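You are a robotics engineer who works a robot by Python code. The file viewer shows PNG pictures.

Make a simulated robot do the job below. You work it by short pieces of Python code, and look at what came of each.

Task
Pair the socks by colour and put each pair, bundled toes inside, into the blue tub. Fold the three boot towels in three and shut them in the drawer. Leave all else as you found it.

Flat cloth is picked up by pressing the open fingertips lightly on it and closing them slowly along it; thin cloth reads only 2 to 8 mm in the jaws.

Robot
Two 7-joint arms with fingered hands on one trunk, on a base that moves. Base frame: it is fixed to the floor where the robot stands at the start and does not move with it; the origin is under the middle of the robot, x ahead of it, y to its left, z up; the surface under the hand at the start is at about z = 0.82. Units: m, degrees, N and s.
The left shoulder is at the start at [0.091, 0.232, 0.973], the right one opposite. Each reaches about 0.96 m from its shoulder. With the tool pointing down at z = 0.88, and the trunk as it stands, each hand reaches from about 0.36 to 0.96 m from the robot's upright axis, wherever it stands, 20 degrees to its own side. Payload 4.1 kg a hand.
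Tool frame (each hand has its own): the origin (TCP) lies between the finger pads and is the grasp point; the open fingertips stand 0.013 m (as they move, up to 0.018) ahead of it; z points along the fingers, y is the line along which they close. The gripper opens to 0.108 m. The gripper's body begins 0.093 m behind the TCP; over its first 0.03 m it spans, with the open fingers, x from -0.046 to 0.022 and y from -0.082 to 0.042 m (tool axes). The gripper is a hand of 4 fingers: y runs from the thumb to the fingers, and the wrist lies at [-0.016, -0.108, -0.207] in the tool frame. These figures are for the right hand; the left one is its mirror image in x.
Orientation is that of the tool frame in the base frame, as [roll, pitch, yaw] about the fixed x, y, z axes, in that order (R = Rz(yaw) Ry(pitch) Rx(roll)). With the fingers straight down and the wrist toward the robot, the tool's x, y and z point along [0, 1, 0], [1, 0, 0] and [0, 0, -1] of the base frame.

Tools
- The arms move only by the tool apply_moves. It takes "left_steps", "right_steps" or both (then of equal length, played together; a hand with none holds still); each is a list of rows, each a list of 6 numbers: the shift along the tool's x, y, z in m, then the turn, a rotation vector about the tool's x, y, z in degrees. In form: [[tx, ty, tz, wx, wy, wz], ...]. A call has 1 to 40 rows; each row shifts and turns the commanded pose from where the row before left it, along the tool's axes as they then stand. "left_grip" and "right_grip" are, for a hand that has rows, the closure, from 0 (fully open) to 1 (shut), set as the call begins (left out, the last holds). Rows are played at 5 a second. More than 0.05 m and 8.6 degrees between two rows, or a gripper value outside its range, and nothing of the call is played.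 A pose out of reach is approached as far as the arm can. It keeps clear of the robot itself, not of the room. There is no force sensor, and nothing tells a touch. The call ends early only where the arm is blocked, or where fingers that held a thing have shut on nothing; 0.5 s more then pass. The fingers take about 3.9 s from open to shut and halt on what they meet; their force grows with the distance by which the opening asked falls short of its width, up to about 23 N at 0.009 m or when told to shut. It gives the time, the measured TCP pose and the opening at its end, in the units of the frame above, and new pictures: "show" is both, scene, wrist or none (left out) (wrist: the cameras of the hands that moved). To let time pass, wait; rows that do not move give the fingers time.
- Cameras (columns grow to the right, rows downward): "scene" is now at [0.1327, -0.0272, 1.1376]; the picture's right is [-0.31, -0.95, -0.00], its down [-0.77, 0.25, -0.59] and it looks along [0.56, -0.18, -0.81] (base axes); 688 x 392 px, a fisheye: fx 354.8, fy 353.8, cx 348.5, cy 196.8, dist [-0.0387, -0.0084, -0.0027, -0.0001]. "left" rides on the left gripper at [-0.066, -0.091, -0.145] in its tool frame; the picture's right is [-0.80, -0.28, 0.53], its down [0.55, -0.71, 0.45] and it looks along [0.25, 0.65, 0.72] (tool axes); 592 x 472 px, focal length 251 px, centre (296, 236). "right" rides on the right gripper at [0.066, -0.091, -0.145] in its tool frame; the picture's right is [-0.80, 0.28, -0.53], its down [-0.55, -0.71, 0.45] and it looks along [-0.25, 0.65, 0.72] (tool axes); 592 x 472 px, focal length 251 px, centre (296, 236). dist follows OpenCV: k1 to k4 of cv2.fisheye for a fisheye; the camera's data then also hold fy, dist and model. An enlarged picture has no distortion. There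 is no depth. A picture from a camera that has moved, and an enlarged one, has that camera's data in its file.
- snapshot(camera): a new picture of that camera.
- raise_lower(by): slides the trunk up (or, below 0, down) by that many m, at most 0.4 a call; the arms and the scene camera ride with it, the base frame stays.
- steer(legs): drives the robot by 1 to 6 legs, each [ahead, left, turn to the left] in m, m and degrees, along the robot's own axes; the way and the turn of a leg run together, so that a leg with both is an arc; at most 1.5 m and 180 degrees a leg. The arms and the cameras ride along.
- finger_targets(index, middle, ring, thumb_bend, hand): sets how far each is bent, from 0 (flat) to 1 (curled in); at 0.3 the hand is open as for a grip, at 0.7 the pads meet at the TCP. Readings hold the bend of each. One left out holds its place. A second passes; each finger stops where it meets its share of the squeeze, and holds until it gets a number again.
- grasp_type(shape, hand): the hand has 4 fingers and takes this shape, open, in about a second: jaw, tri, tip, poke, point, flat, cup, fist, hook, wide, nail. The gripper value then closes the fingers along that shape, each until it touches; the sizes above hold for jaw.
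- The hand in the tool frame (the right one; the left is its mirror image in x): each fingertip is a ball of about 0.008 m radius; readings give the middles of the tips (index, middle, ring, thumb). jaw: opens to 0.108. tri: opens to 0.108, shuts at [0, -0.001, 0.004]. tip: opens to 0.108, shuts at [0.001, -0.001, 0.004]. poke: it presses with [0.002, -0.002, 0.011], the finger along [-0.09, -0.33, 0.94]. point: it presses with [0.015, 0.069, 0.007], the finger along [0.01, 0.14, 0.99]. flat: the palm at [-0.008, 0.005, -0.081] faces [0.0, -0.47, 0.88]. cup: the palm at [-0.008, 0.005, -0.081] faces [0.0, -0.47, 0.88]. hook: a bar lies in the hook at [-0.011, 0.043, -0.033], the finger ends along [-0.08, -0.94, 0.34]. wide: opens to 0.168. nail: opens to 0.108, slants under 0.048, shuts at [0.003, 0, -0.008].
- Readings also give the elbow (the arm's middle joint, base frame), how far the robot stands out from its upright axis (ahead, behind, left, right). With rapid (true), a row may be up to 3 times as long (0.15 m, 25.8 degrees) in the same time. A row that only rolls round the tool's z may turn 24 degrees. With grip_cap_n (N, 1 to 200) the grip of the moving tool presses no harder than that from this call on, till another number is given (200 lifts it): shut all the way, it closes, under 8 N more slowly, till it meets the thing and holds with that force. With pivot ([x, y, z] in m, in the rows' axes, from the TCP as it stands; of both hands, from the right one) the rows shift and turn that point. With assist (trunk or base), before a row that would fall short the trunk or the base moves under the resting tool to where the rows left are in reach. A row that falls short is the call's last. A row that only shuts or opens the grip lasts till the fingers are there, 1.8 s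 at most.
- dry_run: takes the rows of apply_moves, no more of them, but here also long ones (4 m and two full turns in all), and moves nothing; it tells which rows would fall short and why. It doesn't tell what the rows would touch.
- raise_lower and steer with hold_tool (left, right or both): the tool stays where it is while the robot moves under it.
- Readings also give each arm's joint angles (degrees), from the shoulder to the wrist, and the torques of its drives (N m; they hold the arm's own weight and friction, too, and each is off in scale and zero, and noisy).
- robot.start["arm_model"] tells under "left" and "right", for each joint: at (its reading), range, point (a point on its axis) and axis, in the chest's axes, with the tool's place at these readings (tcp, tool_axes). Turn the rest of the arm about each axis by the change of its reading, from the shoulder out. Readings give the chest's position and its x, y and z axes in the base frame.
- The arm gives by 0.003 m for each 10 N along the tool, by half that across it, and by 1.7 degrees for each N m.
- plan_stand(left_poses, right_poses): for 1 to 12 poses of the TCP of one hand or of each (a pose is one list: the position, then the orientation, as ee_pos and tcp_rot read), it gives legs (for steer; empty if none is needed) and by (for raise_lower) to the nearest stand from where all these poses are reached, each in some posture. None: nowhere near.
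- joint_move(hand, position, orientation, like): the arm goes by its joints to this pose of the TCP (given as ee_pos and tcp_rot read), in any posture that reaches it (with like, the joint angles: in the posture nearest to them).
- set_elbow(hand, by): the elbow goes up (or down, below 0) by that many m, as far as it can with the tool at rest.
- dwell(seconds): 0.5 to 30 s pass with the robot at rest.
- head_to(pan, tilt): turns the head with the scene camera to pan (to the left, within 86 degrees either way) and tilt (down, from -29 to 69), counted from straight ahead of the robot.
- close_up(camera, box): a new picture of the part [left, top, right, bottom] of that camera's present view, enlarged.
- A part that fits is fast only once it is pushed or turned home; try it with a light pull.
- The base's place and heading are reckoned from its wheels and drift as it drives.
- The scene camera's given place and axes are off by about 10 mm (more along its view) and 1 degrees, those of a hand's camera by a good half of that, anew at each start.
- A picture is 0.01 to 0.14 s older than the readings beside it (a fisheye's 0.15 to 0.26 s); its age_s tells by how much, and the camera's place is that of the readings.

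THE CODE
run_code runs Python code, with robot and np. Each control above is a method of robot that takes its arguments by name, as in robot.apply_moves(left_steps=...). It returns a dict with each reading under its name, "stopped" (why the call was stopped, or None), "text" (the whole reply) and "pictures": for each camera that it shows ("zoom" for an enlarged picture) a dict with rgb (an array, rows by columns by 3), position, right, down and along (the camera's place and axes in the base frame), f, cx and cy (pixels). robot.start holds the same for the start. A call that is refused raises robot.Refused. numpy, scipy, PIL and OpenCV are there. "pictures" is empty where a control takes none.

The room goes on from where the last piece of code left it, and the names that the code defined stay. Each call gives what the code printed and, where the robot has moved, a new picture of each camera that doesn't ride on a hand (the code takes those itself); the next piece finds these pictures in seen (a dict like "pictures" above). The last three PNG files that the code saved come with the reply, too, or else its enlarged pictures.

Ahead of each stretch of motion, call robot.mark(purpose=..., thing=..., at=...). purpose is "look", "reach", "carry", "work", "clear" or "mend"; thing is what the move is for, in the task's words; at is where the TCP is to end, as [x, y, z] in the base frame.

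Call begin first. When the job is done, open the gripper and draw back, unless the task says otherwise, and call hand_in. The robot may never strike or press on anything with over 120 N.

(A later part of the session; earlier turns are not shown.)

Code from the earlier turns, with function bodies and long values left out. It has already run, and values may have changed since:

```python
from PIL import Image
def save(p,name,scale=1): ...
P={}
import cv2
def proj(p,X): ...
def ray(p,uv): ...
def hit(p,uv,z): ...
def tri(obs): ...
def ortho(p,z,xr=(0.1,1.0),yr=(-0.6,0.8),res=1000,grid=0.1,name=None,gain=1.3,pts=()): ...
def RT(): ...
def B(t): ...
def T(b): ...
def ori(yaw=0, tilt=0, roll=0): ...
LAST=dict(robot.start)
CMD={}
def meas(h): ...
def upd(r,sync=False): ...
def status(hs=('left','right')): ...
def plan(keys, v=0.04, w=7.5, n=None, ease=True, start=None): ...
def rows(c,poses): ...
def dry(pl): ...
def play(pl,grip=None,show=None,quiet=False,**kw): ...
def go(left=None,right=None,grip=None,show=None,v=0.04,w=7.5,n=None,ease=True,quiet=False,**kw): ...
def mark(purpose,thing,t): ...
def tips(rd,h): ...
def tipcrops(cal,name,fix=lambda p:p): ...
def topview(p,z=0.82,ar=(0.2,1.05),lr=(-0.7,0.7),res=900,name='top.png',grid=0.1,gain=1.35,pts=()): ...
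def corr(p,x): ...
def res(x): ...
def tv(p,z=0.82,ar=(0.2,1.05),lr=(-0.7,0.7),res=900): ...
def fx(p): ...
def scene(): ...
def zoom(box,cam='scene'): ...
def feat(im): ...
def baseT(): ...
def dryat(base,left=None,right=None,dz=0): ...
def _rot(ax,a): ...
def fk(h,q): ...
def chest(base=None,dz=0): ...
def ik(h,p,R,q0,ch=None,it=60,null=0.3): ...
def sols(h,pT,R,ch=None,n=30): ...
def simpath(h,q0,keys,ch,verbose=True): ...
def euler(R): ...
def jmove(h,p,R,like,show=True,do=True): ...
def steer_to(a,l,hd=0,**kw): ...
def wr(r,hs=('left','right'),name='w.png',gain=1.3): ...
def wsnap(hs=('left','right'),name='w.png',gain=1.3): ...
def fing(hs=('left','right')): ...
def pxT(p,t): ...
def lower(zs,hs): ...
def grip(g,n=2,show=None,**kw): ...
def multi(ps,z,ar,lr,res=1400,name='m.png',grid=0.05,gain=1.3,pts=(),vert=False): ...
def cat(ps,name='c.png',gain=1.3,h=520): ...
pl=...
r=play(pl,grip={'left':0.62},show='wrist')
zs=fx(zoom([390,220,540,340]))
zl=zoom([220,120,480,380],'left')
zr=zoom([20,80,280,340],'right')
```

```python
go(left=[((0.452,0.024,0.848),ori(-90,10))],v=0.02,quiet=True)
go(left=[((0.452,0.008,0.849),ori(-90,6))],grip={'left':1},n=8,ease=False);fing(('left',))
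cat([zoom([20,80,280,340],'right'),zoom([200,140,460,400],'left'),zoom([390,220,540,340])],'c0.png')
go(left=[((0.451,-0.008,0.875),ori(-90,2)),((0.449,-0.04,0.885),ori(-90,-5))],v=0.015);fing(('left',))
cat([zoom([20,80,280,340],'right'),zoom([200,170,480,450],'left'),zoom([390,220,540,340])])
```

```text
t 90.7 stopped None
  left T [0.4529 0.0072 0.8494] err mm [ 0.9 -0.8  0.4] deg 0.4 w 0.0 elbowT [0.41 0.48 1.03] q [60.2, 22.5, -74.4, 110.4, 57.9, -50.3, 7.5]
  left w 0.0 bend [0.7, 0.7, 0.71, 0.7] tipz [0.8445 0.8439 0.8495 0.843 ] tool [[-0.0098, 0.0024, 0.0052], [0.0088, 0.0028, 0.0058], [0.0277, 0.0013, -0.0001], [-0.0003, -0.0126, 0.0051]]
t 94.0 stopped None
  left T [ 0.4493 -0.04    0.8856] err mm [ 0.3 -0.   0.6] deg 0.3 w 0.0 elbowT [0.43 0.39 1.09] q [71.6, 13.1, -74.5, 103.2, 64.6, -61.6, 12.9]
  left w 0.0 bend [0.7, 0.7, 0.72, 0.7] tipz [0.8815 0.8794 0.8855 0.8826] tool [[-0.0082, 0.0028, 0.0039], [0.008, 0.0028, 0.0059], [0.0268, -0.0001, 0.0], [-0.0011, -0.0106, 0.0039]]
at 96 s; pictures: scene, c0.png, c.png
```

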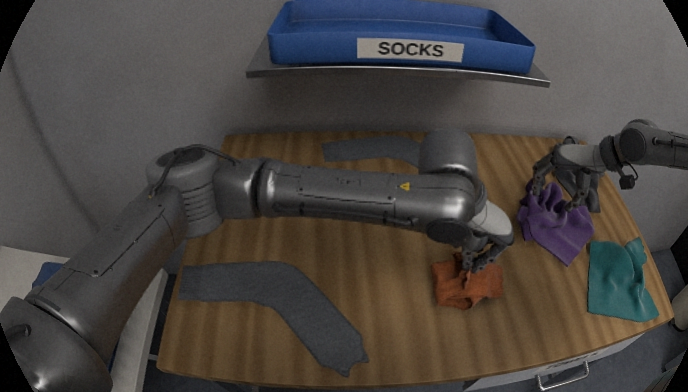

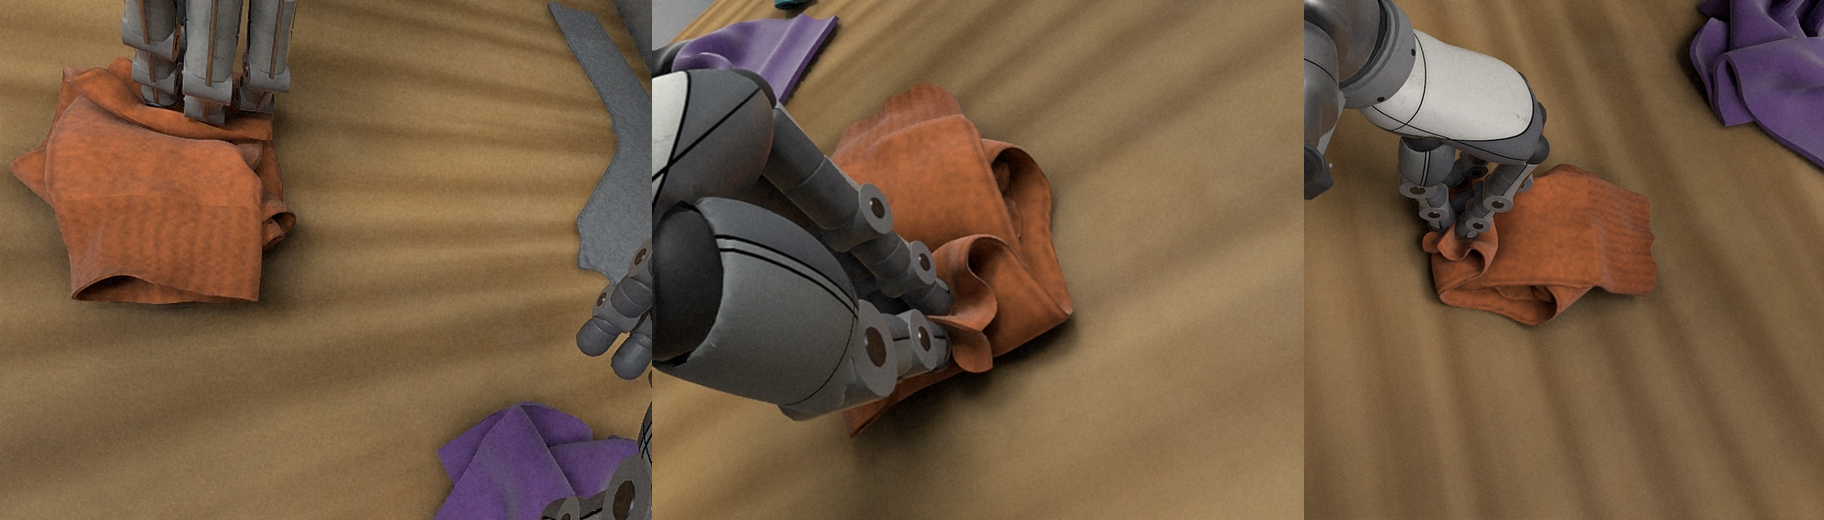

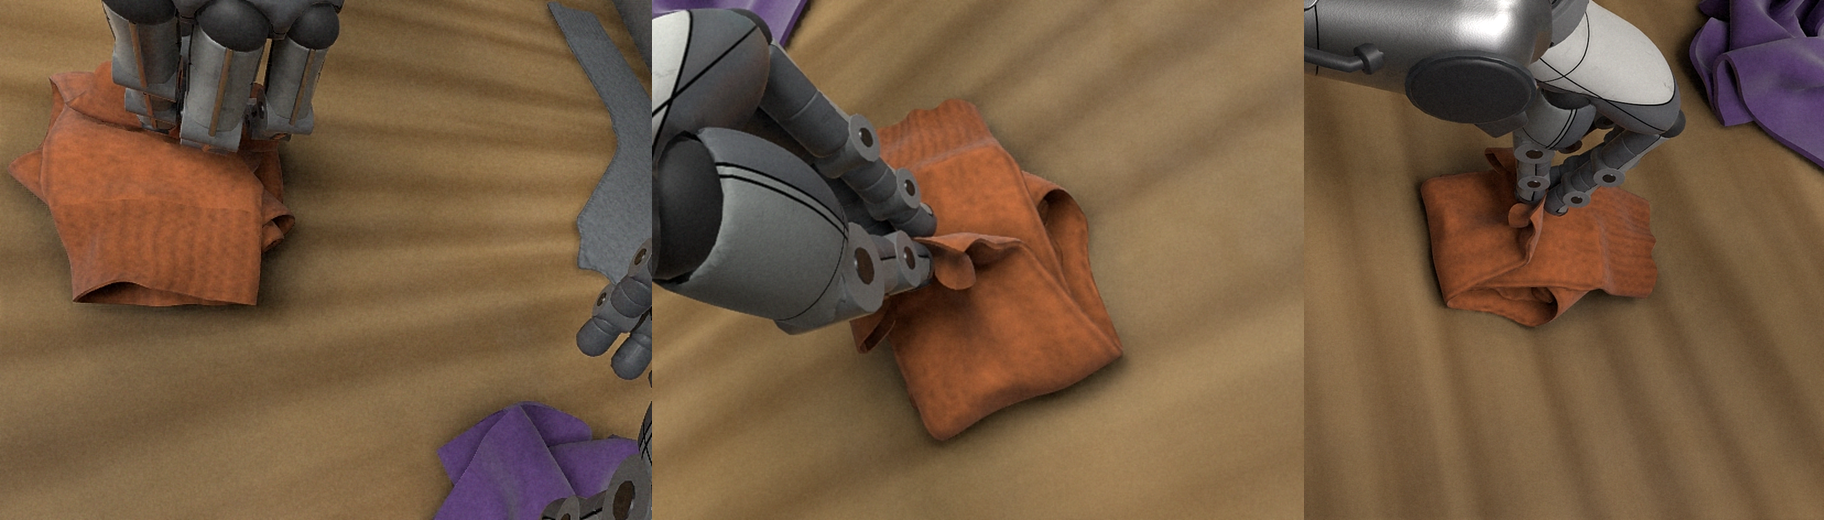

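```python
go(left=[((0.447,-0.07,0.879),ori(-90,-12)),((0.446,-0.09,0.866),ori(-90,-16))],v=0.015,quiet=True)
grip({'left':0.75},n=1)
mark('clear','orange cuff',(0.446,-0.115,0.91))
go(left=[((0.446,-0.112,0.868),ori(-90,-12)),((0.446,-0.12,0.912),ori(-92,-4))],v=0.015);fing(('left',))
cat([zoom([20,80,280,340],'right'),zoom([200,200,480,472],'left'),zoom([390,220,540,340])])
```

```text
t 101.1 stopped None
  left T [ 0.4467 -0.0903  0.8659] err mm [ 0.7 -0.3 -0.1] deg 0.2 w 0.0255 elbowT [0.42 0.3  1.11] q [78.2, 0.4, -77.2, 86.9, 70.1, -67.6, 11.1]
t 102.8 stopped None
  left T [ 0.4467 -0.1209  0.9126] err mm [ 0.7 -0.9  0.6] deg 0.3 w 0.0252 elbowT [0.43 0.32 1.11] q [76.9, 2.3, -71.9, 90.8, 68.1, -61.7, 9.7]
  left w 0.0252 bend [0.6, 0.6, 0.6, 0.61] tipz [0.9062 0.9076 0.9112 0.9109] tool [[-0.0087, 0.0212, 0.0049], [0.0096, 0.0207, 0.0035], [0.0273, 0.0216, -0.0002], [0.0005, -0.0223, 0.0033]]
at 103 s; pictures: scene, c.png
```

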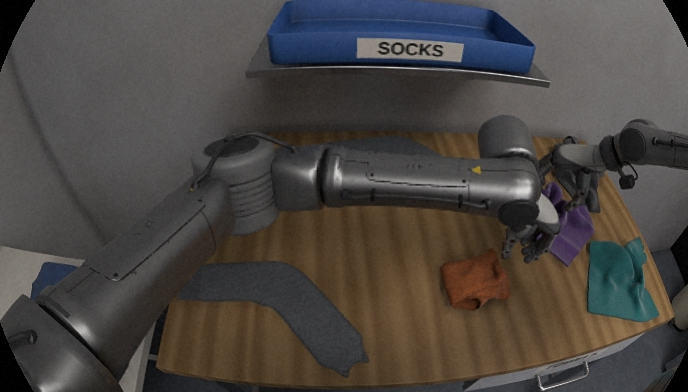

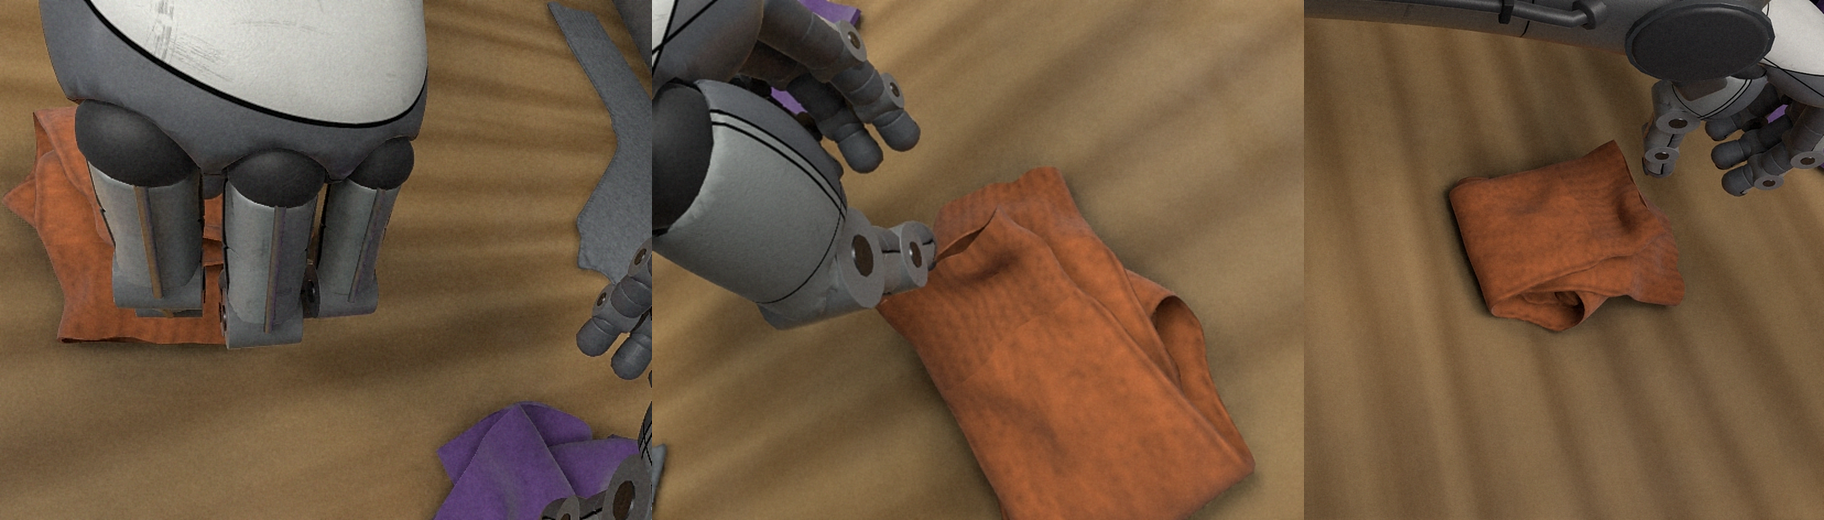

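```python
zs=fx(zoom([400,220,540,340]));multi([zs,robot.snapshot(camera='left')['pictures']['left']],0.835,(0.34,0.56),(-0.16,0.08),2000)
s=scene()
for n,uv in{'tub rim FL':(272,33),'tub rim FR':(536,46),'tub rim BR':(498,11),'tub rim BL':(292,2)}.items(): print(n,T(hit(s,uv,1.2)))
s=fx(P['s3'])
for n,uv in{'tub rim FL':(196.5,256),'tub rim FR':(442,256),'tub rim BR':(420,222),'tub rim BL':(231,222.5)}.items(): print(n,T(hit(s,uv,1.2)))
for n,uv in{'floor BL':(233,243),'floor BR':(416,242)}.items(): print(n,T(hit(s,uv,1.145)))
r=robot.dry_run(left_steps=rows(CMD['left'],[(B(p),R) for p,R in[((0.445,-0.055,0.835),ori(-100)),((0.46,0.0,1.0),ori(-80)),((0.55,0.1,1.25),ori(-40,10)),((0.78,0.17,1.28),ori(-10,25)),((0.79,0.17,1.17),ori(-10,15))]]));print(r['text'])
```

```text
tub rim FL [0.6932 0.2998 1.2   ]
tub rim FR [ 0.6929 -0.1668  1.2   ]
tub rim BR [ 0.9122 -0.1771  1.2   ]
tub rim BL [0.9031 0.2935 1.2   ]
tub rim FL [0.6914 0.3027 1.2   ]
tub rim FR [ 0.6939 -0.1663  1.2   ]
tub rim BR [ 0.9054 -0.1655  1.2   ]
tub rim BL [0.9096 0.2996 1.2   ]
floor BL [0.91   0.3005 1.145 ]
floor BR [ 0.9142 -0.16    1.145 ]
every row is in reach
left fingertips at the last pose, as now bent (base frame): [[0.72, 0.402, 1.171], [0.717, 0.421, 1.172], [0.715, 0.438, 1.176], [0.678, 0.406, 1.161]]
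at 103 s; pictures: scene, m.png
```

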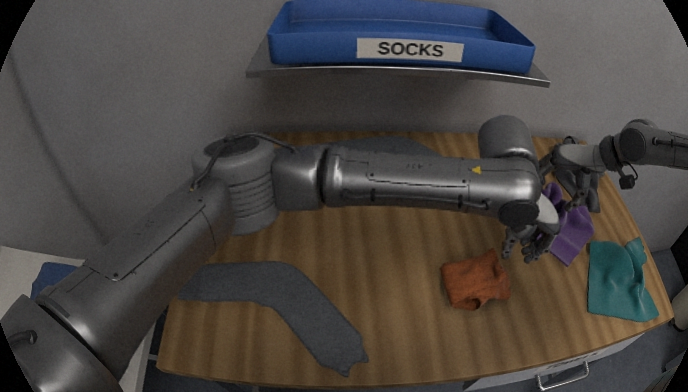

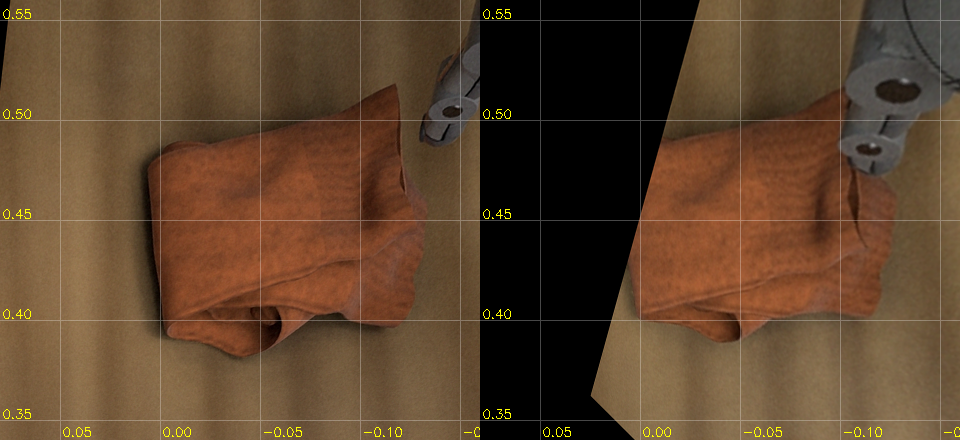

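```python
mark('reach','orange bundle',(0.438,-0.046,0.835))
go(left=[((0.442,-0.075,0.915),ori(-93,0)),((0.438,-0.046,0.89),ori(-94,0))],grip={'left':0},n=12,quiet=True)
go(left=[((0.438,-0.046,0.8355),ori(-94,0))],v=0.015);fing(('left',))
cat([zoom([20,80,280,340],'right'),zoom([200,140,480,420],'left'),zoom([400,220,550,340])],'c0.png')
grip({'left':0.68},n=3);fing(('left',))
cat([zoom([20,80,280,340],'right'),zoom([200,140,480,420],'left'),zoom([400,220,550,340])])
```

```text
t 106.9 stopped None
  left T [ 0.438  -0.0473  0.8402] err mm [-0.  -1.3  4.7] deg 0.8 w 0.1051 elbowT [0.42 0.4  1.05] q [65.1, 12.8, -76.7, 102.0, 60.4, -54.3, 6.4]
  left w 0.1051 bend [0.3, 0.3, 0.3, 0.31] tipz [0.8372 0.8369 0.8416 0.8377] tool [[-0.0095, 0.0629, 0.0037], [0.0098, 0.0618, 0.0041], [0.0283, 0.0623, -0.0005], [0.0071, -0.061, 0.0018]]
t 109.3 stopped None
  left T [ 0.4381 -0.0477  0.8393] err mm [ 0.1 -1.7  3.8] deg 0.5 w 0.032 elbowT [0.42 0.4  1.05] q [65.2, 12.6, -76.8, 101.8, 60.4, -54.5, 6.5]
  left w 0.032 bend [0.59, 0.58, 0.61, 0.58] tipz [0.8355 0.8364 0.8393 0.8361] tool [[-0.0082, 0.0217, 0.0039], [0.0099, 0.0236, 0.0031], [0.0291, 0.0211, 0.0002], [0.0015, -0.0243, 0.003]]
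at 110 s; pictures: scene, c0.png, c.png
```

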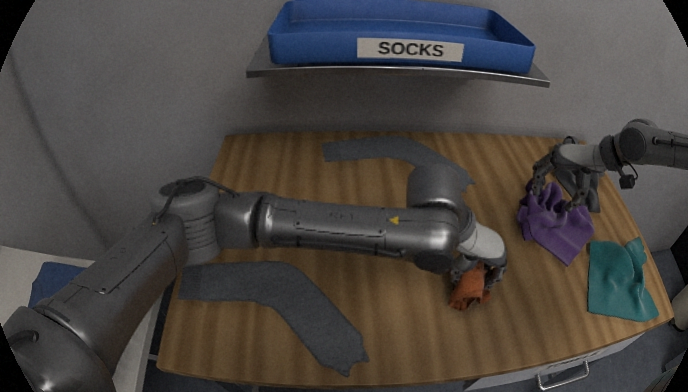

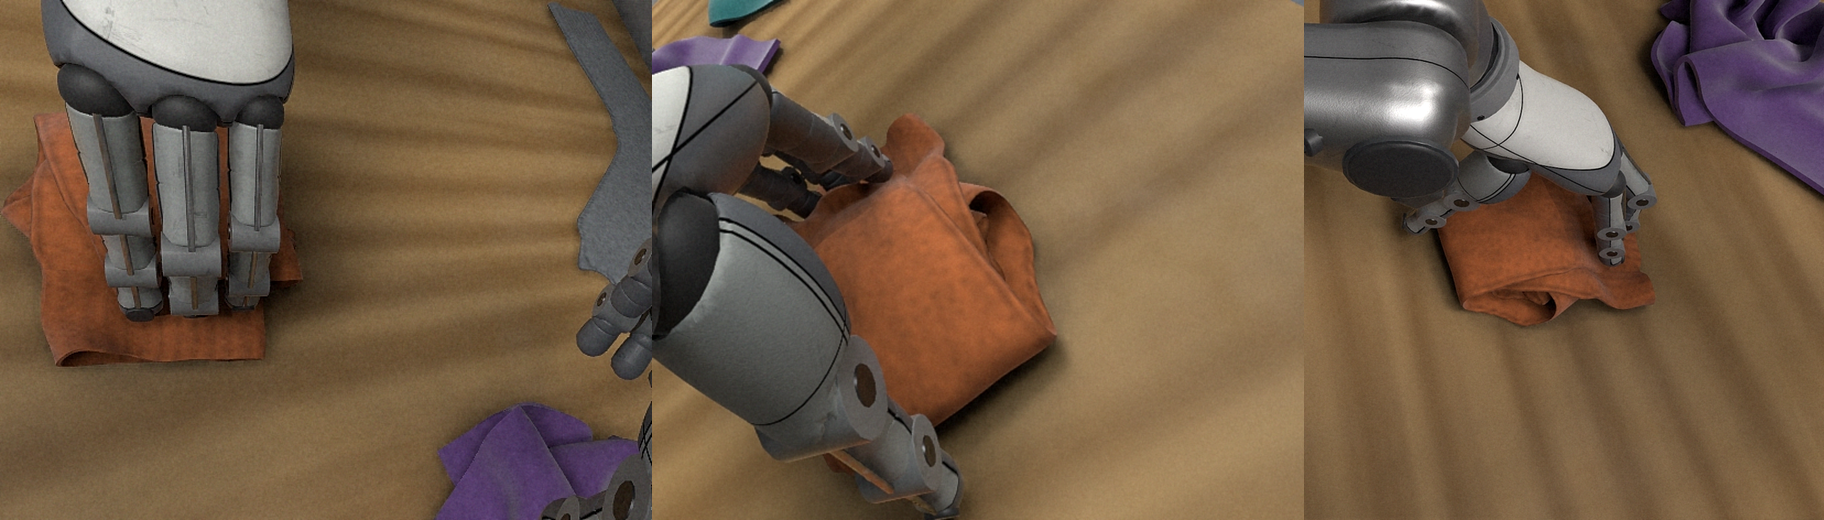

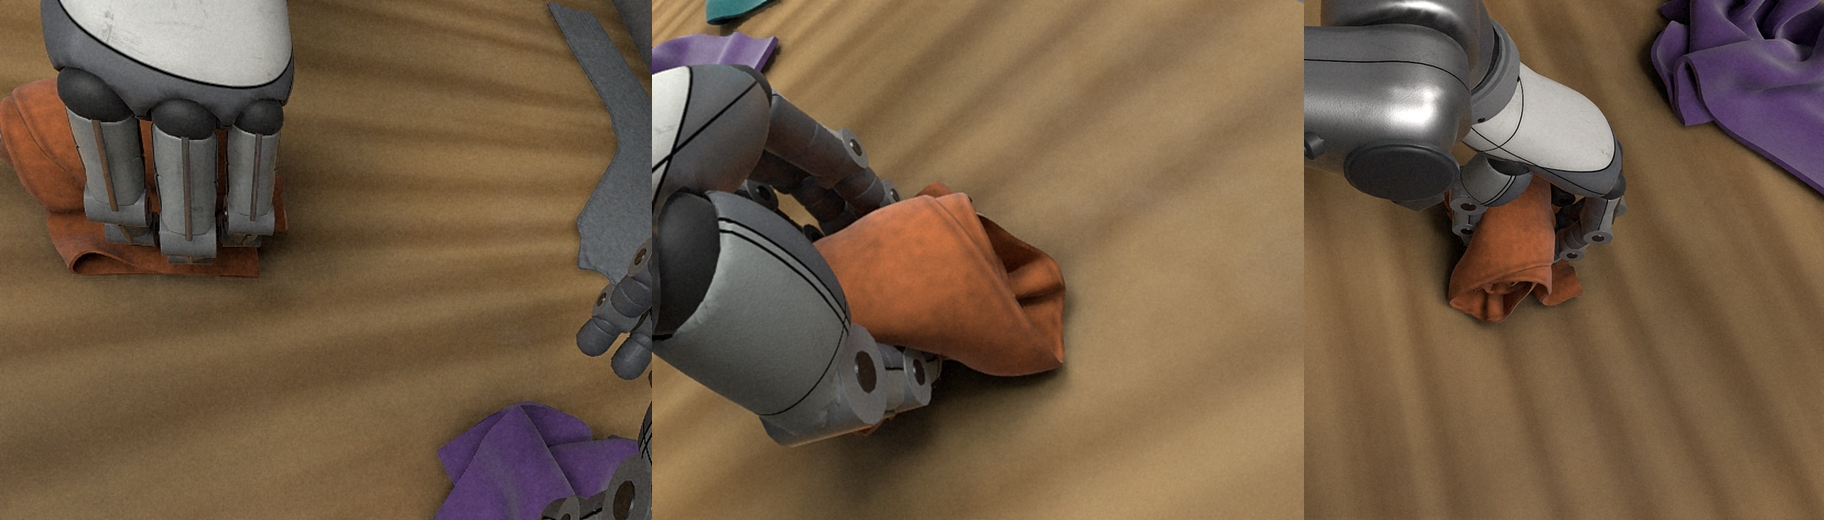

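```python
mark('carry','orange bundle to the blue tub',(0.80,0.17,1.165))
grip({'left':0.78},n=1)
r=go(left=[((0.44,-0.04,0.89),ori(-92,0)),((0.47,0.02,1.0),ori(-75,0))],v=0.03);fing(('left',))
cat([zoom([0,0,400,400],'right'),zoom([200,140,480,420],'left'),zoom([380,120,580,320])])
pl=plan({'left':[((0.56,0.10,1.22),ori(-40,5)),((0.68,0.15,1.275),ori(-25,8)),((0.79,0.17,1.26),ori(-20,8)),((0.798,0.17,1.19),ori(-20,5))]},v=0.035);dry(pl);0
```

```text
t 110.4 stopped None
  left T [ 0.4383 -0.0478  0.8395] err mm [ 0.3 -1.8  4. ] deg 0.4 w 0.0258 elbowT [0.42 0.4  1.05] q [65.2, 12.6, -76.8, 101.8, 60.4, -54.5, 6.5]
t 112.7 stopped None
  left T [0.4701 0.0194 1.001 ] err mm [ 0.1 -0.6  1. ] deg 0.1 w 0.0214 elbowT [0.44 0.46 1.13] q [73.5, 24.5, -64.2, 118.3, 62.3, -69.3, 31.1]
  left w 0.0214 bend [0.6, 0.61, 0.65, 0.62] tipz [0.9962 0.9965 0.9999 0.9977] tool [[-0.0091, 0.0192, 0.0048], [0.0096, 0.0196, 0.0045], [0.0276, 0.0159, 0.0011], [0.001, -0.0234, 0.0033]]
dry: every row is in reach
left fingertips at the last pose, as now bent (base frame): [[0.725, 0.401, 1.187], [0.726, 0.42, 1.188], [0.72, 0.438, 1.191], [0.683, 0.412, 1.185]]
at 113 s; pictures: scene, c.png
```

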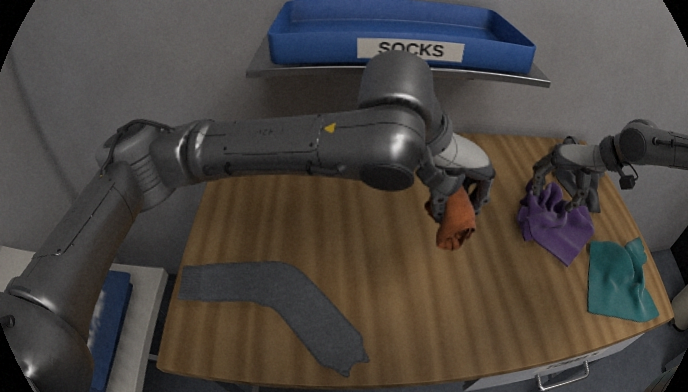

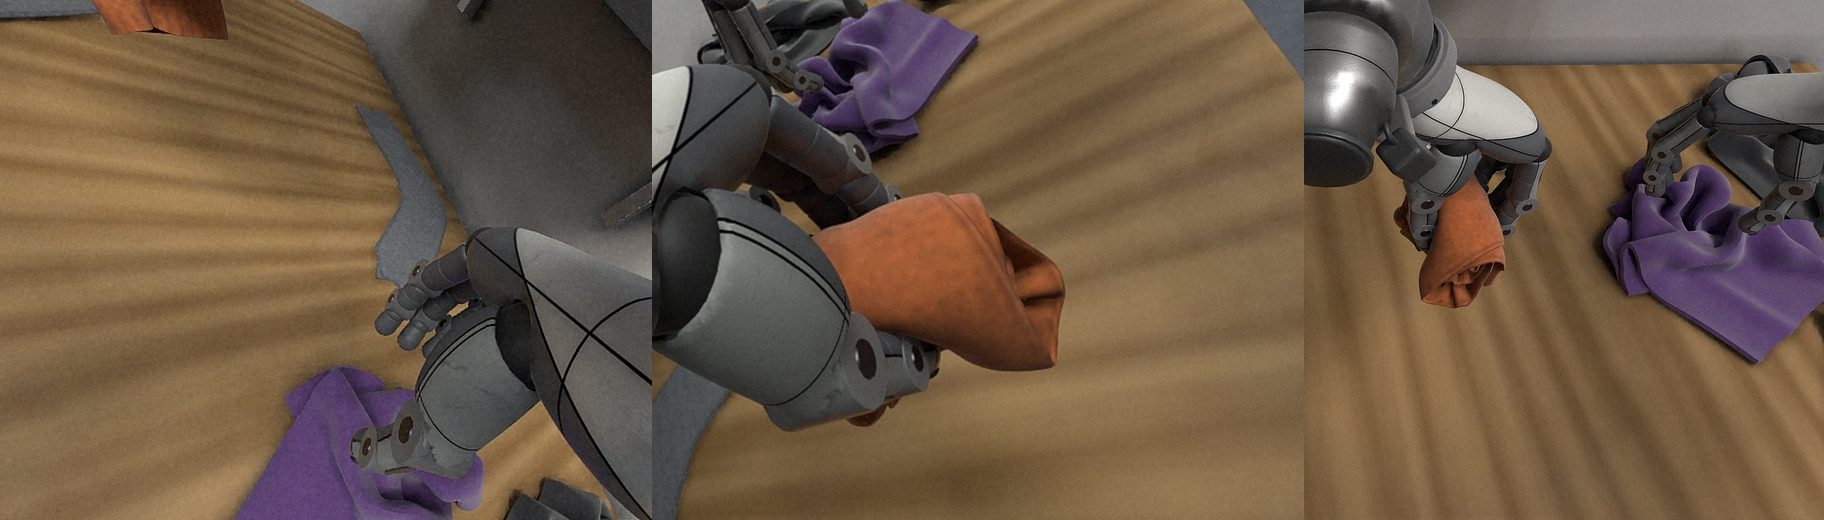

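```python
pl=plan({'left':[((0.56,0.10,1.22),ori(-40,5)),((0.68,0.16,1.275),ori(-25,8)),((0.77,0.185,1.26),ori(-25,8)),((0.78,0.182,1.185),ori(-25,5))]},v=0.035)
r=play(pl,show='wrist');fing(('left',))
cat([r['pictures']['left'],zoom([240,0,440,110])])
```

```text
t 117.2 stopped None
  left T [0.7802 0.1814 1.1864] err mm [ 0.2 -0.6  1.4] deg 0.2 w 0.0211 elbowT [0.45 0.48 1.25] q [89.2, 32.1, -54.7, 77.4, 63.8, -74.9, 37.2]
  left w 0.0211 bend [0.61, 0.61, 0.65, 0.62] tipz [1.1833 1.1839 1.1881 1.1811] tool [[-0.0091, 0.0192, 0.0048], [0.0098, 0.0185, 0.0042], [0.0281, 0.0149, -0.0003], [0.001, -0.0234, 0.0033]]
at 117 s; pictures: scene, c.png
```

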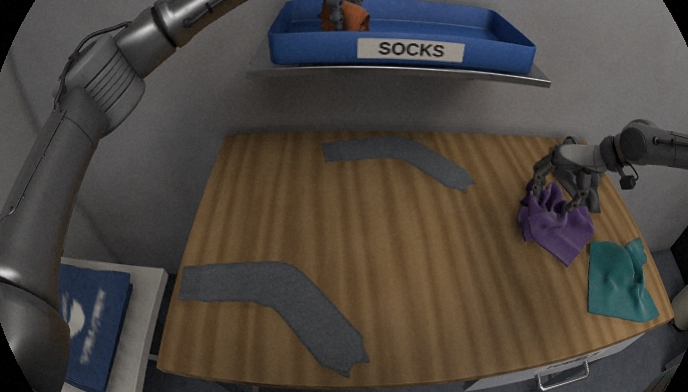

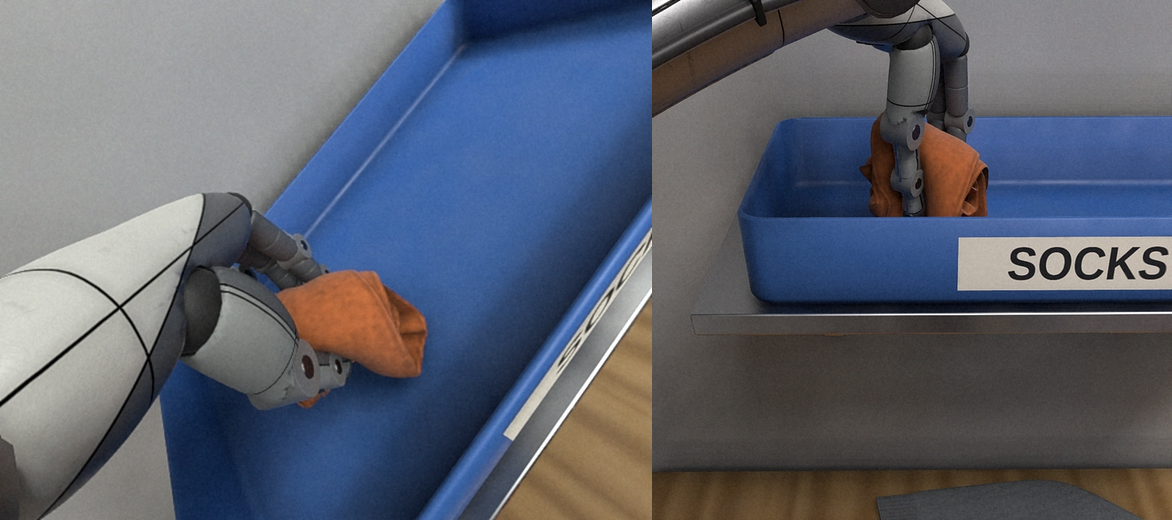

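```python
pl_=r['pictures']['left'];s=scene()
X,e=tri([(pl_,np.array((424,41))),(fx(P['s3']),np.array((416,242)))]);print('tub floor corner',T(X),e)
go(left=[((0.792,0.176,1.172),ori(-25,4)),((0.80,0.172,1.166),ori(-25,3))],n=4);fing(('left',))
cat([zoom([200,140,480,420],'left'),zoom([270,0,410,70])],'c0.png')
mark('clear','orange bundle in the tub',(0.78,0.17,1.27))
grip({'left':0.25},n=1);fing(('left',))
cat([zoom([200,140,480,420],'left'),zoom([270,0,410,70])])
```

```text
tub floor corner [ 0.9031 -0.1573  1.1475] [array([-0.4, -1.4]), array([-0.2,  0.7])]
t 118.5 stopped None
  left T [0.7999 0.1715 1.1688] err mm [-0.1 -0.5  2.8] deg 0.4 w 0.0218 elbowT [0.45 0.45 1.25] q [90.4, 28.1, -55.8, 68.8, 65.0, -73.4, 33.0]
  left w 0.0218 bend [0.62, 0.62, 0.66, 0.62] tipz [1.165  1.1657 1.1701 1.1642] tool [[-0.0094, 0.0182, 0.0048], [0.0098, 0.0185, 0.0042], [0.0281, 0.0149, -0.0003], [0.001, -0.0234, 0.0033]]
t 119.5 stopped None
  left T [0.8001 0.1716 1.1671] err mm [ 0.1 -0.4  1.1] deg 0.4 w 0.0819 elbowT [0.45 0.45 1.25] q [90.3, 28.2, -55.8, 69.0, 64.8, -73.3, 33.2]
  left w 0.0819 bend [0.4, 0.4, 0.4, 0.39] tipz [1.1658 1.1657 1.1701 1.1617] tool [[-0.0075, 0.0483, 0.004], [0.0084, 0.0478, 0.0041], [0.0279, 0.0486, -0.0001], [0.0068, -0.0497, 0.0027]]
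at 120 s; pictures: scene, c0.png, c.png
```

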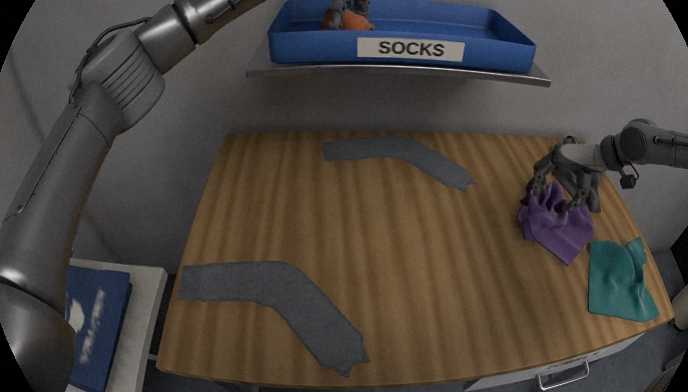

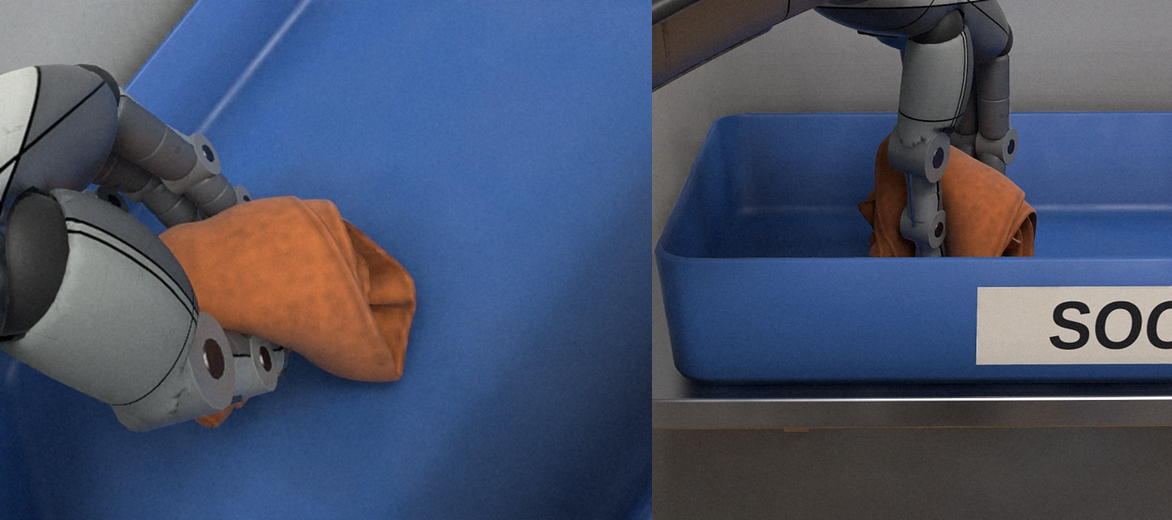

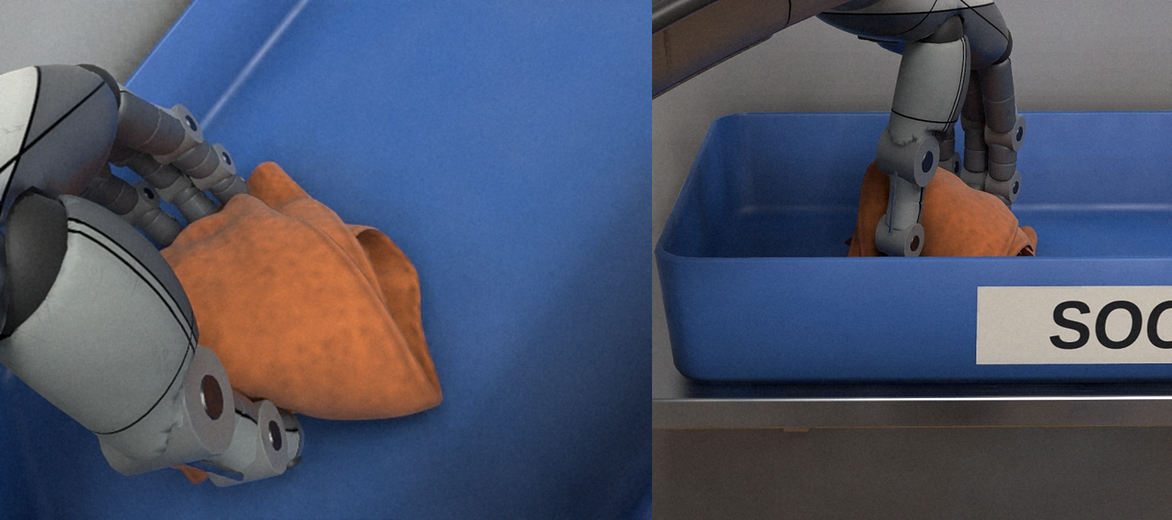

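```python
go(left=[((0.80,0.172,1.172),None)],grip={'left':0},n=4,quiet=True)
r=go(left=[((0.797,0.173,1.215),None),((0.765,0.19,1.265),ori(-22,5))],v=0.025,show='wrist');fing(('left',))
cat([r['pictures']['left'],zoom([260,160,500,400],'left'),zoom([270,0,410,70])])
```

```text
t 122.6 stopped None
  left T [0.7654 0.1896 1.2659] err mm [ 0.4 -0.4  0.9] deg 0.2 w 0.1057 elbowT [0.44 0.47 1.3 ] q [95.7, 32.8, -51.4, 75.0, 66.6, -82.1, 38.2]
  left w 0.1057 bend [0.3, 0.3, 0.3, 0.31] tipz [1.2673 1.2673 1.2706 1.2581] tool [[-0.0083, 0.0608, 0.0039], [0.0089, 0.0616, 0.004], [0.0281, 0.0621, 0.0008], [0.0069, -0.061, 0.0025]]
at 123 s; pictures: scene, c.png
```

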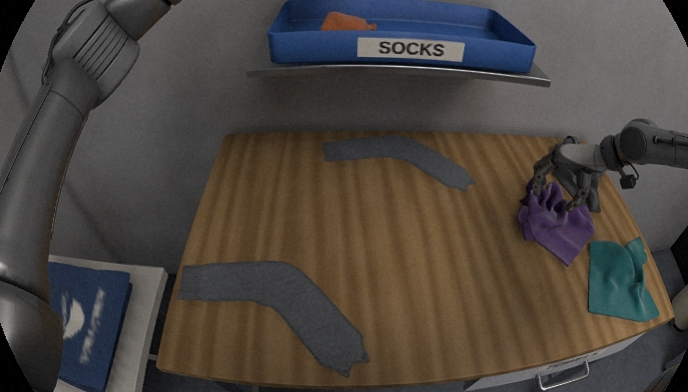

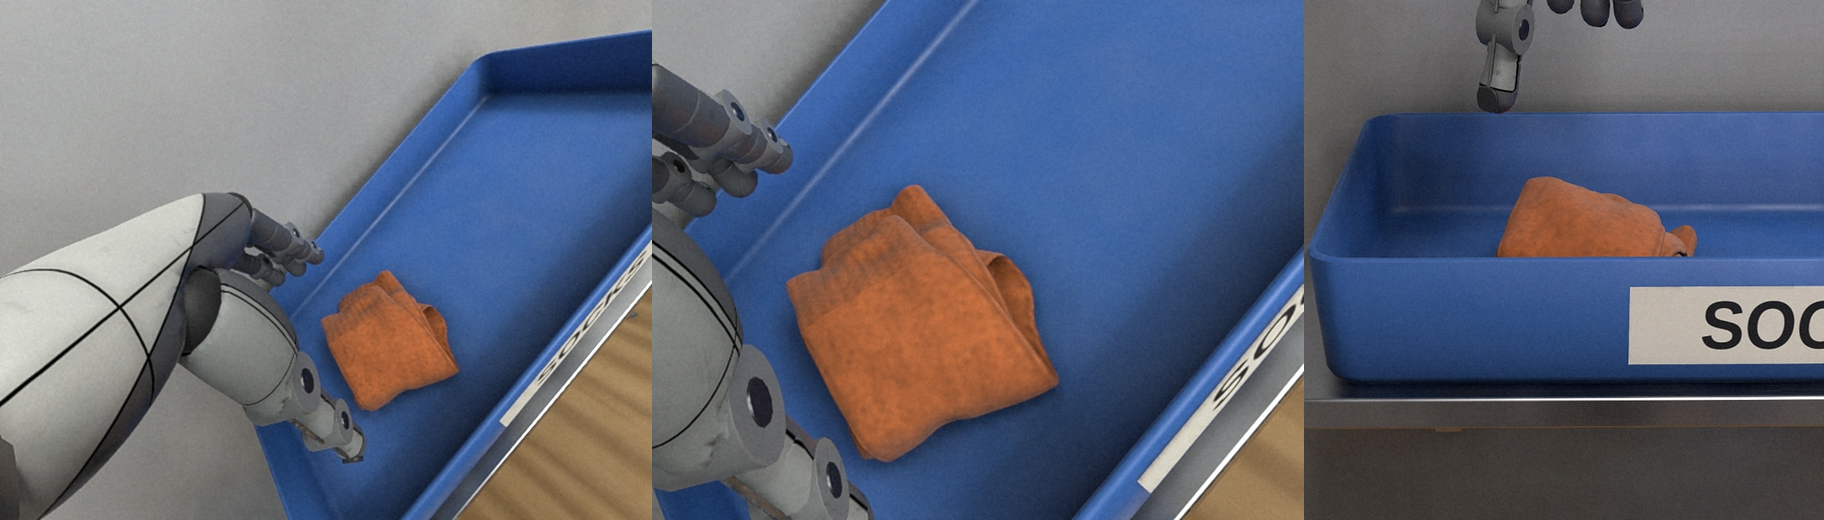

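```python
def joints(h,rd=None):
    rd=rd or LAST;c=np.array(rd['chest position']);M=np.array(rd['chest axes']).T
    x,Q,ps,axs=fk(h,rd[h+'_joint angles']);d=np.array(rd[h+'_ee_pos'])-(M@x+c)
    return ps@M.T+c+d,axs@M.T
z=fx(zoom([520,70,688,240]));ps,axs=joints('right');p,R=meas('right')
print('tool frame: j6',R.T@(ps[5]-p),R.T@axs[5],'j7',R.T@(ps[6]-p),R.T@axs[6])
im=np.clip(z['rgb']*1.5,0,255).astype(np.uint8).copy()
def circ(im,z,c,ax,r,col):
    u=np.cross(ax,[0.3,0.5,0.8]);u/=np.linalg.norm(u);v=np.cross(ax,u);t=np.linspace(0,2*np.pi,40)
    cv2.polylines(im,[proj(z,c+r*(np.outer(np.cos(t),u)+np.outer(np.sin(t),v))).astype(np.int32)],False,col,1)
w=ps[5];a7=axs[6]*np.sign(axs[6]@(p-w))
for d,col in[(0.05,(0,255,0)),(0,(255,0,0)),(-0.05,(255,255,0))]: circ(im,z,w+d*a7,a7,0.04,col)
for d,col in[(0.05,(0,255,255)),(0.1,(0,128,255)),(-0.05,(255,0,255)),(-0.1,(255,128,255))]: circ(im,z,w+d*axs[5],axs[5],0.04,col)
Image.fromarray(im).save('wr.png')
z=fx(zoom([440,40,570,110]));cat([z],'sh.png',1.5)
s=scene()
zl=fx(zoom([235,40,305,100]));cat([zl,z],'sh.png',1.5,688);P['shl']=zl;P['shr']=z
```

```text
tool frame: j6 [-0.0153 -0.1087 -0.2069] [-0.9298 -0.2953  0.2198] j7 [-0.0155 -0.0754 -0.163 ] [-0.003   0.6033  0.7975]
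at 123 s; pictures: wr.png, sh.png
```

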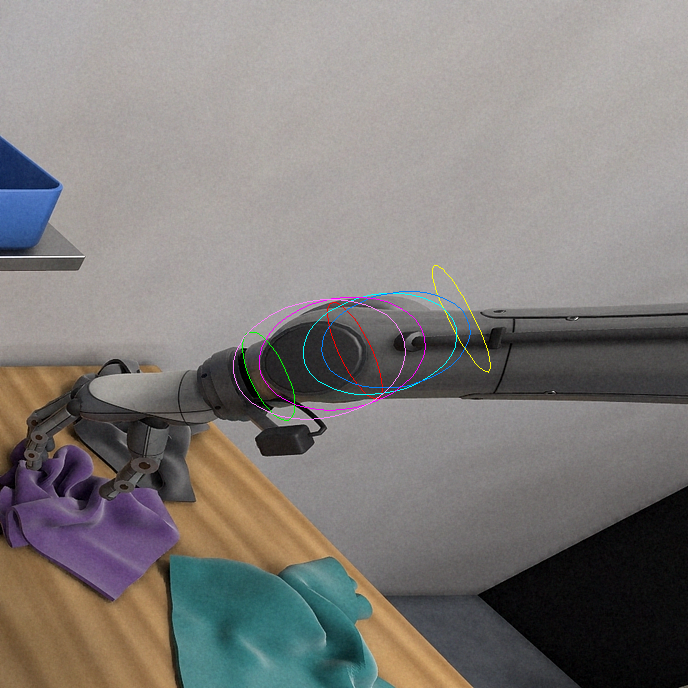

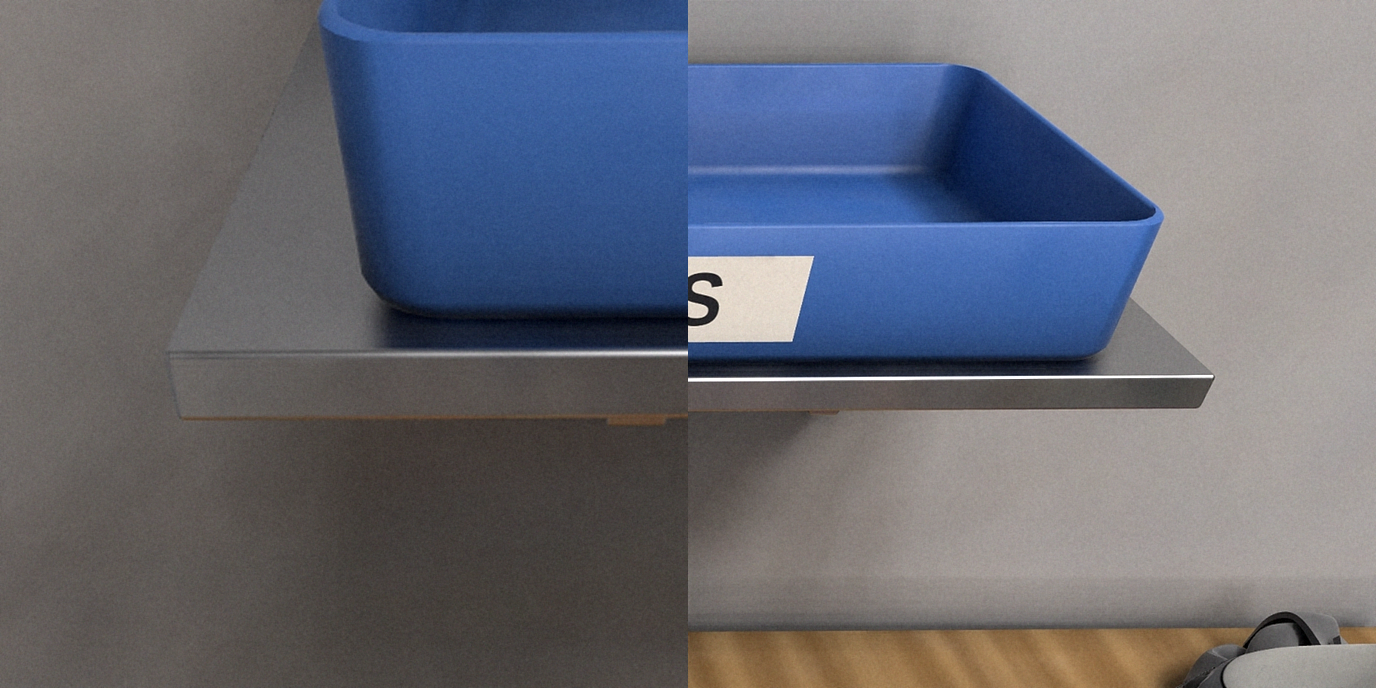

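```python
def body(h,q,ch=None):
    c,M=ch or chest();x,Q,ps,axs=fk(h,q);ps=ps@M.T+c;axs=axs@M.T;x=M@x+c;Q=M@Q
    w=ps[5];F=ps[4]+axs[4]*((w-ps[4])@axs[4]);sg=1 if h=='right' else -1
    segs=[(ps[1],ps[3],0.06),(ps[3],ps[4],0.06),(ps[4],F,0.045),(F+(F-w)*0.15,w,0.045),(w-0.015*Q@[0,0.6,0.8],x+Q@[-0.012*sg,-0.02,-0.1],0.045),(x+Q@[0.066*sg,-0.091,-0.145],x+Q@[0,-0.07,-0.15],0.025),(x+Q@[-0.012*sg,0.025,-0.085],x+Q@[-0.012*sg,0.03,-0.04],0.035)]
    return [(T(a+(b-a)*s),r) for a,b,r in segs for s in np.linspace(0,1,7)]
BOX={'shelf':([0.668,-0.21,1.11],[0.93,0.347,1.2]),'wall':([0.925,-2,0],[2,2,3])}
def clear(h,q,ch=None,box=None):
    o={}
    for n,(lo,hi) in (box or BOX).items(): o[n]=round(min(np.linalg.norm(np.maximum(0,np.maximum(np.array(lo)-p,p-np.array(hi))))-r for p,r in body(h,q,ch)),3)
    return o
for base in[(-0.02,0.18),(0.03,0.18)]:
  ch=chest(base)
  for yaw,tilt,roll in[(-82,5,10),(-82,5,18),(-65,6,10),(-50,6,8),(-30,6,5),(8,6,0)]:
    R=ori(yaw,tilt,roll)
    q,e,el=ik('left',B((0.833,0.222,0.834)),R,[65,25,-55,70,65,-75,0],ch,80,0.05)
    print(base,yaw,tilt,roll,'zaxis',T(R[:,2]).round(2),q.round(0),round(e,3),el.round(2),clear('left',q,ch))
q,e,el=ik('right',B((0.716,-0.10,0.834)),ori(44,5),[64,47,-85,74,87,-27,-5],None,80,0.05);print(q.round(0),e,el,clear('right',q))
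```

```text
(-0.02, 0.18) -82 5 10 zaxis [ 0.18 -0.06 -0.98] [ 72.  13. -43.  28.  90. -60. -73.] 0.027 [0.44 0.39 1.1 ] {'shelf': np.float64(-0.005), 'wall': np.float64(0.074)}
(-0.02, 0.18) -82 5 18 zaxis [ 0.32 -0.04 -0.95] [ 70.  14. -44.  33.  87. -53. -73.] 0.0 [0.44 0.41 1.09] {'shelf': np.float64(0.0), 'wall': np.float64(0.054)}
(-0.02, 0.18) -65 6 10 zaxis [ 0.2  -0.02 -0.98] [ 68.  16. -47.  40.  79. -49. -46.] 0.0 [0.43 0.42 1.08] {'shelf': np.float64(0.01), 'wall': np.float64(0.042)}
(-0.02, 0.18) -50 6 8 zaxis [ 0.17  0.01 -0.98] [ 64.  18. -52.  51.  62. -44. -16.] 0.0 [0.42 0.44 1.06] {'shelf': np.float64(0.025), 'wall': np.float64(0.036)}
(-0.02, 0.18) -30 6 5 zaxis [ 0.13  0.02 -0.99] [ 62.  18. -55.  55.  42. -46.  19.] 0.0 [0.42 0.44 1.04] {'shelf': np.float64(0.025), 'wall': np.float64(0.031)}
(-0.02, 0.18) 8 6 0 zaxis [ 0.1   0.01 -0.99] [ 63.  12. -57.  51.  20. -61.  66.] 0.0 [0.41 0.4  1.04] {'shelf': np.float64(0.026), 'wall': np.float64(0.033)}
(0.03, 0.18) -82 5 10 zaxis [ 0.18 -0.06 -0.98] [ 64.  21. -46.  52.  85. -59. -58.] 0.0 [0.47 0.46 1.07] {'shelf': np.float64(-0.001), 'wall': np.float64(0.049)}
(0.03, 0.18) -82 5 18 zaxis [ 0.32 -0.04 -0.95] [ 60.  25. -50.  64.  78. -50. -52.] 0.0 [0.46 0.49 1.05] {'shelf': np.float64(0.016), 'wall': np.float64(0.054)}
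(0.03, 0.18) -65 6 10 zaxis [ 0.2  -0.02 -0.98] [ 59.  25. -51.  66.  69. -49. -27.] 0.0 [0.46 0.49 1.04] {'shelf': np.float64(0.025), 'wall': np.float64(0.042)}
(0.03, 0.18) -50 6 8 zaxis [ 0.17  0.01 -0.98] [ 57.  25. -53.  70.  52. -48.  -2.] 0.0 [0.45 0.5  1.03] {'shelf': np.float64(0.025), 'wall': np.float64(0.036)}
(0.03, 0.18) -30 6 5 zaxis [ 0.13  0.02 -0.99] [ 56.  23. -55.  72.  35. -53.  28.] 0.0 [0.45 0.49 1.02] {'shelf': np.float64(0.025), 'wall': np.float64(0.031)}
(0.03, 0.18) 8 6 0 zaxis [ 0.1   0.01 -0.99] [ 57.  17. -57.  68.  16. -71.  70.] 0.0 [0.45 0.44 1.01] {'shelf': np.float64(0.026), 'wall': np.float64(0.033)}
[ 61.  60. -75.  88.  87. -30.  -7.] 3.5287394003582147e-16 [ 0.3378 -0.3264  1.1442] {'shelf': np.float64(0.033), 'wall': np.float64(0.147)}
at 123 s; pictures: none, as the robot has not moved
```

```python
def track(pl,box=None):
    for h,ps in pl.items():
        q=np.array(LAST[h+'_joint angles']);m={};we=0
        for p,R in ps:
            q,e,el=ik(h,p,R,q,None,10,0.03);we=max(we,e)
            for k,v in clear(h,q,None,box).items(): m[k]=min(m.get(k,9),float(v))
        print('track',h,m,'err',round(we,3),'end q',q.round(0))
def safe(pl,box=None):
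    track(pl,box);ok=True;N=len(next(iter(pl.values())))
    st=max(1,int(np.ceil(N/40)));idx=list(range(st-1,N-1,st))+[N-1]
    r=robot.dry_run(**{h+'_steps':rows(CMD[h],[ps[i] for i in idx[-40:]]) for h,ps in pl.items()})
    t=[l for l in r['text'].split('\n') if 'fingertips' not in l];print('dry:',t,'rows',N)
    return 'short' not in r['text']
RL=ori(-50,6,8)
pl=plan({'left':[((0.62,0.24,1.26),ori(-30,5)),((0.555,0.27,1.13),ori(-40,6,4)),((0.60,0.265,0.92),RL),((0.70,0.245,0.86),RL),((0.833,0.22,0.848),RL)],
         'right':[((0.555,-0.225,0.945),None),((0.57,-0.205,0.94),None),((0.60,-0.175,0.915),ori(44,3)),((0.66,-0.135,0.865),ori(44,4)),((0.716,-0.101,0.848),ori(44,4))]})
if safe(pl):
    mark('reach','far grey sock',(0.833,0.22,0.834))
    r=play(pl,grip={'left':0.6,'right':0.58},show='wrist');wr(r)
    multi([r['pictures']['left'],r['pictures']['right']],0.823,(0.64,0.93),(-0.18,0.3),1500,pts=[T(x) for h in('left','right') for x in tips(LAST,h)]);fing()
    print({h:clear(h,LAST[h+'_joint angles']) for h in CMD})
```

```text
track left {'shelf': 0.01, 'wall': 0.036} err 0.0 end q [ 69.  23. -65.  54.  70. -39.  -9.]
track right {'shelf': 0.018, 'wall': 0.146} err 0.0 end q [  79.   61. -102.   88.  104.  -18.  -10.]
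dry: ['every row is in reach'] rows 21
t 127.7 stopped None
  left T [0.8341 0.2197 0.8494] err mm [ 1.1 -0.3  1.4] deg 0.1 w 0.0435 elbowT [0.43 0.47 1.09] q [67.7, 23.1, -63.1, 56.1, 67.7, -40.5, -7.9]
  right T [ 0.7171 -0.102   0.8468] err mm [ 1.1 -1.  -1.2] deg 0.3 w 0.0459 elbowT [ 0.37 -0.3   1.24] q [82.1, 60.9, -106.6, 88.4, 109.1, -14.9, -13.3]
  left w 0.0435 bend [0.54, 0.54, 0.54, 0.53] tipz [0.8474 0.8496 0.8569 0.8429] tool [[-0.0077, 0.0277, 0.0039], [0.0101, 0.0294, 0.0044], [0.0281, 0.0301, -0.0004], [0.0015, -0.0306, 0.0035]]
  right w 0.0459 bend [0.53, 0.54, 0.53, 0.52] tipz [0.8453 0.8449 0.849  0.8417] tool [[0.0088, 0.0301, 0.0037], [-0.0095, 0.0303, 0.0041], [-0.0273, 0.0307, 0.0], [-0.0027, -0.0307, 0.0029]]
{'left': {'shelf': np.float64(0.007), 'wall': np.float64(0.037)}, 'right': {'shelf': np.float64(0.018), 'wall': np.float64(0.147)}}
at 128 s; pictures: scene, w.png, m.png
```

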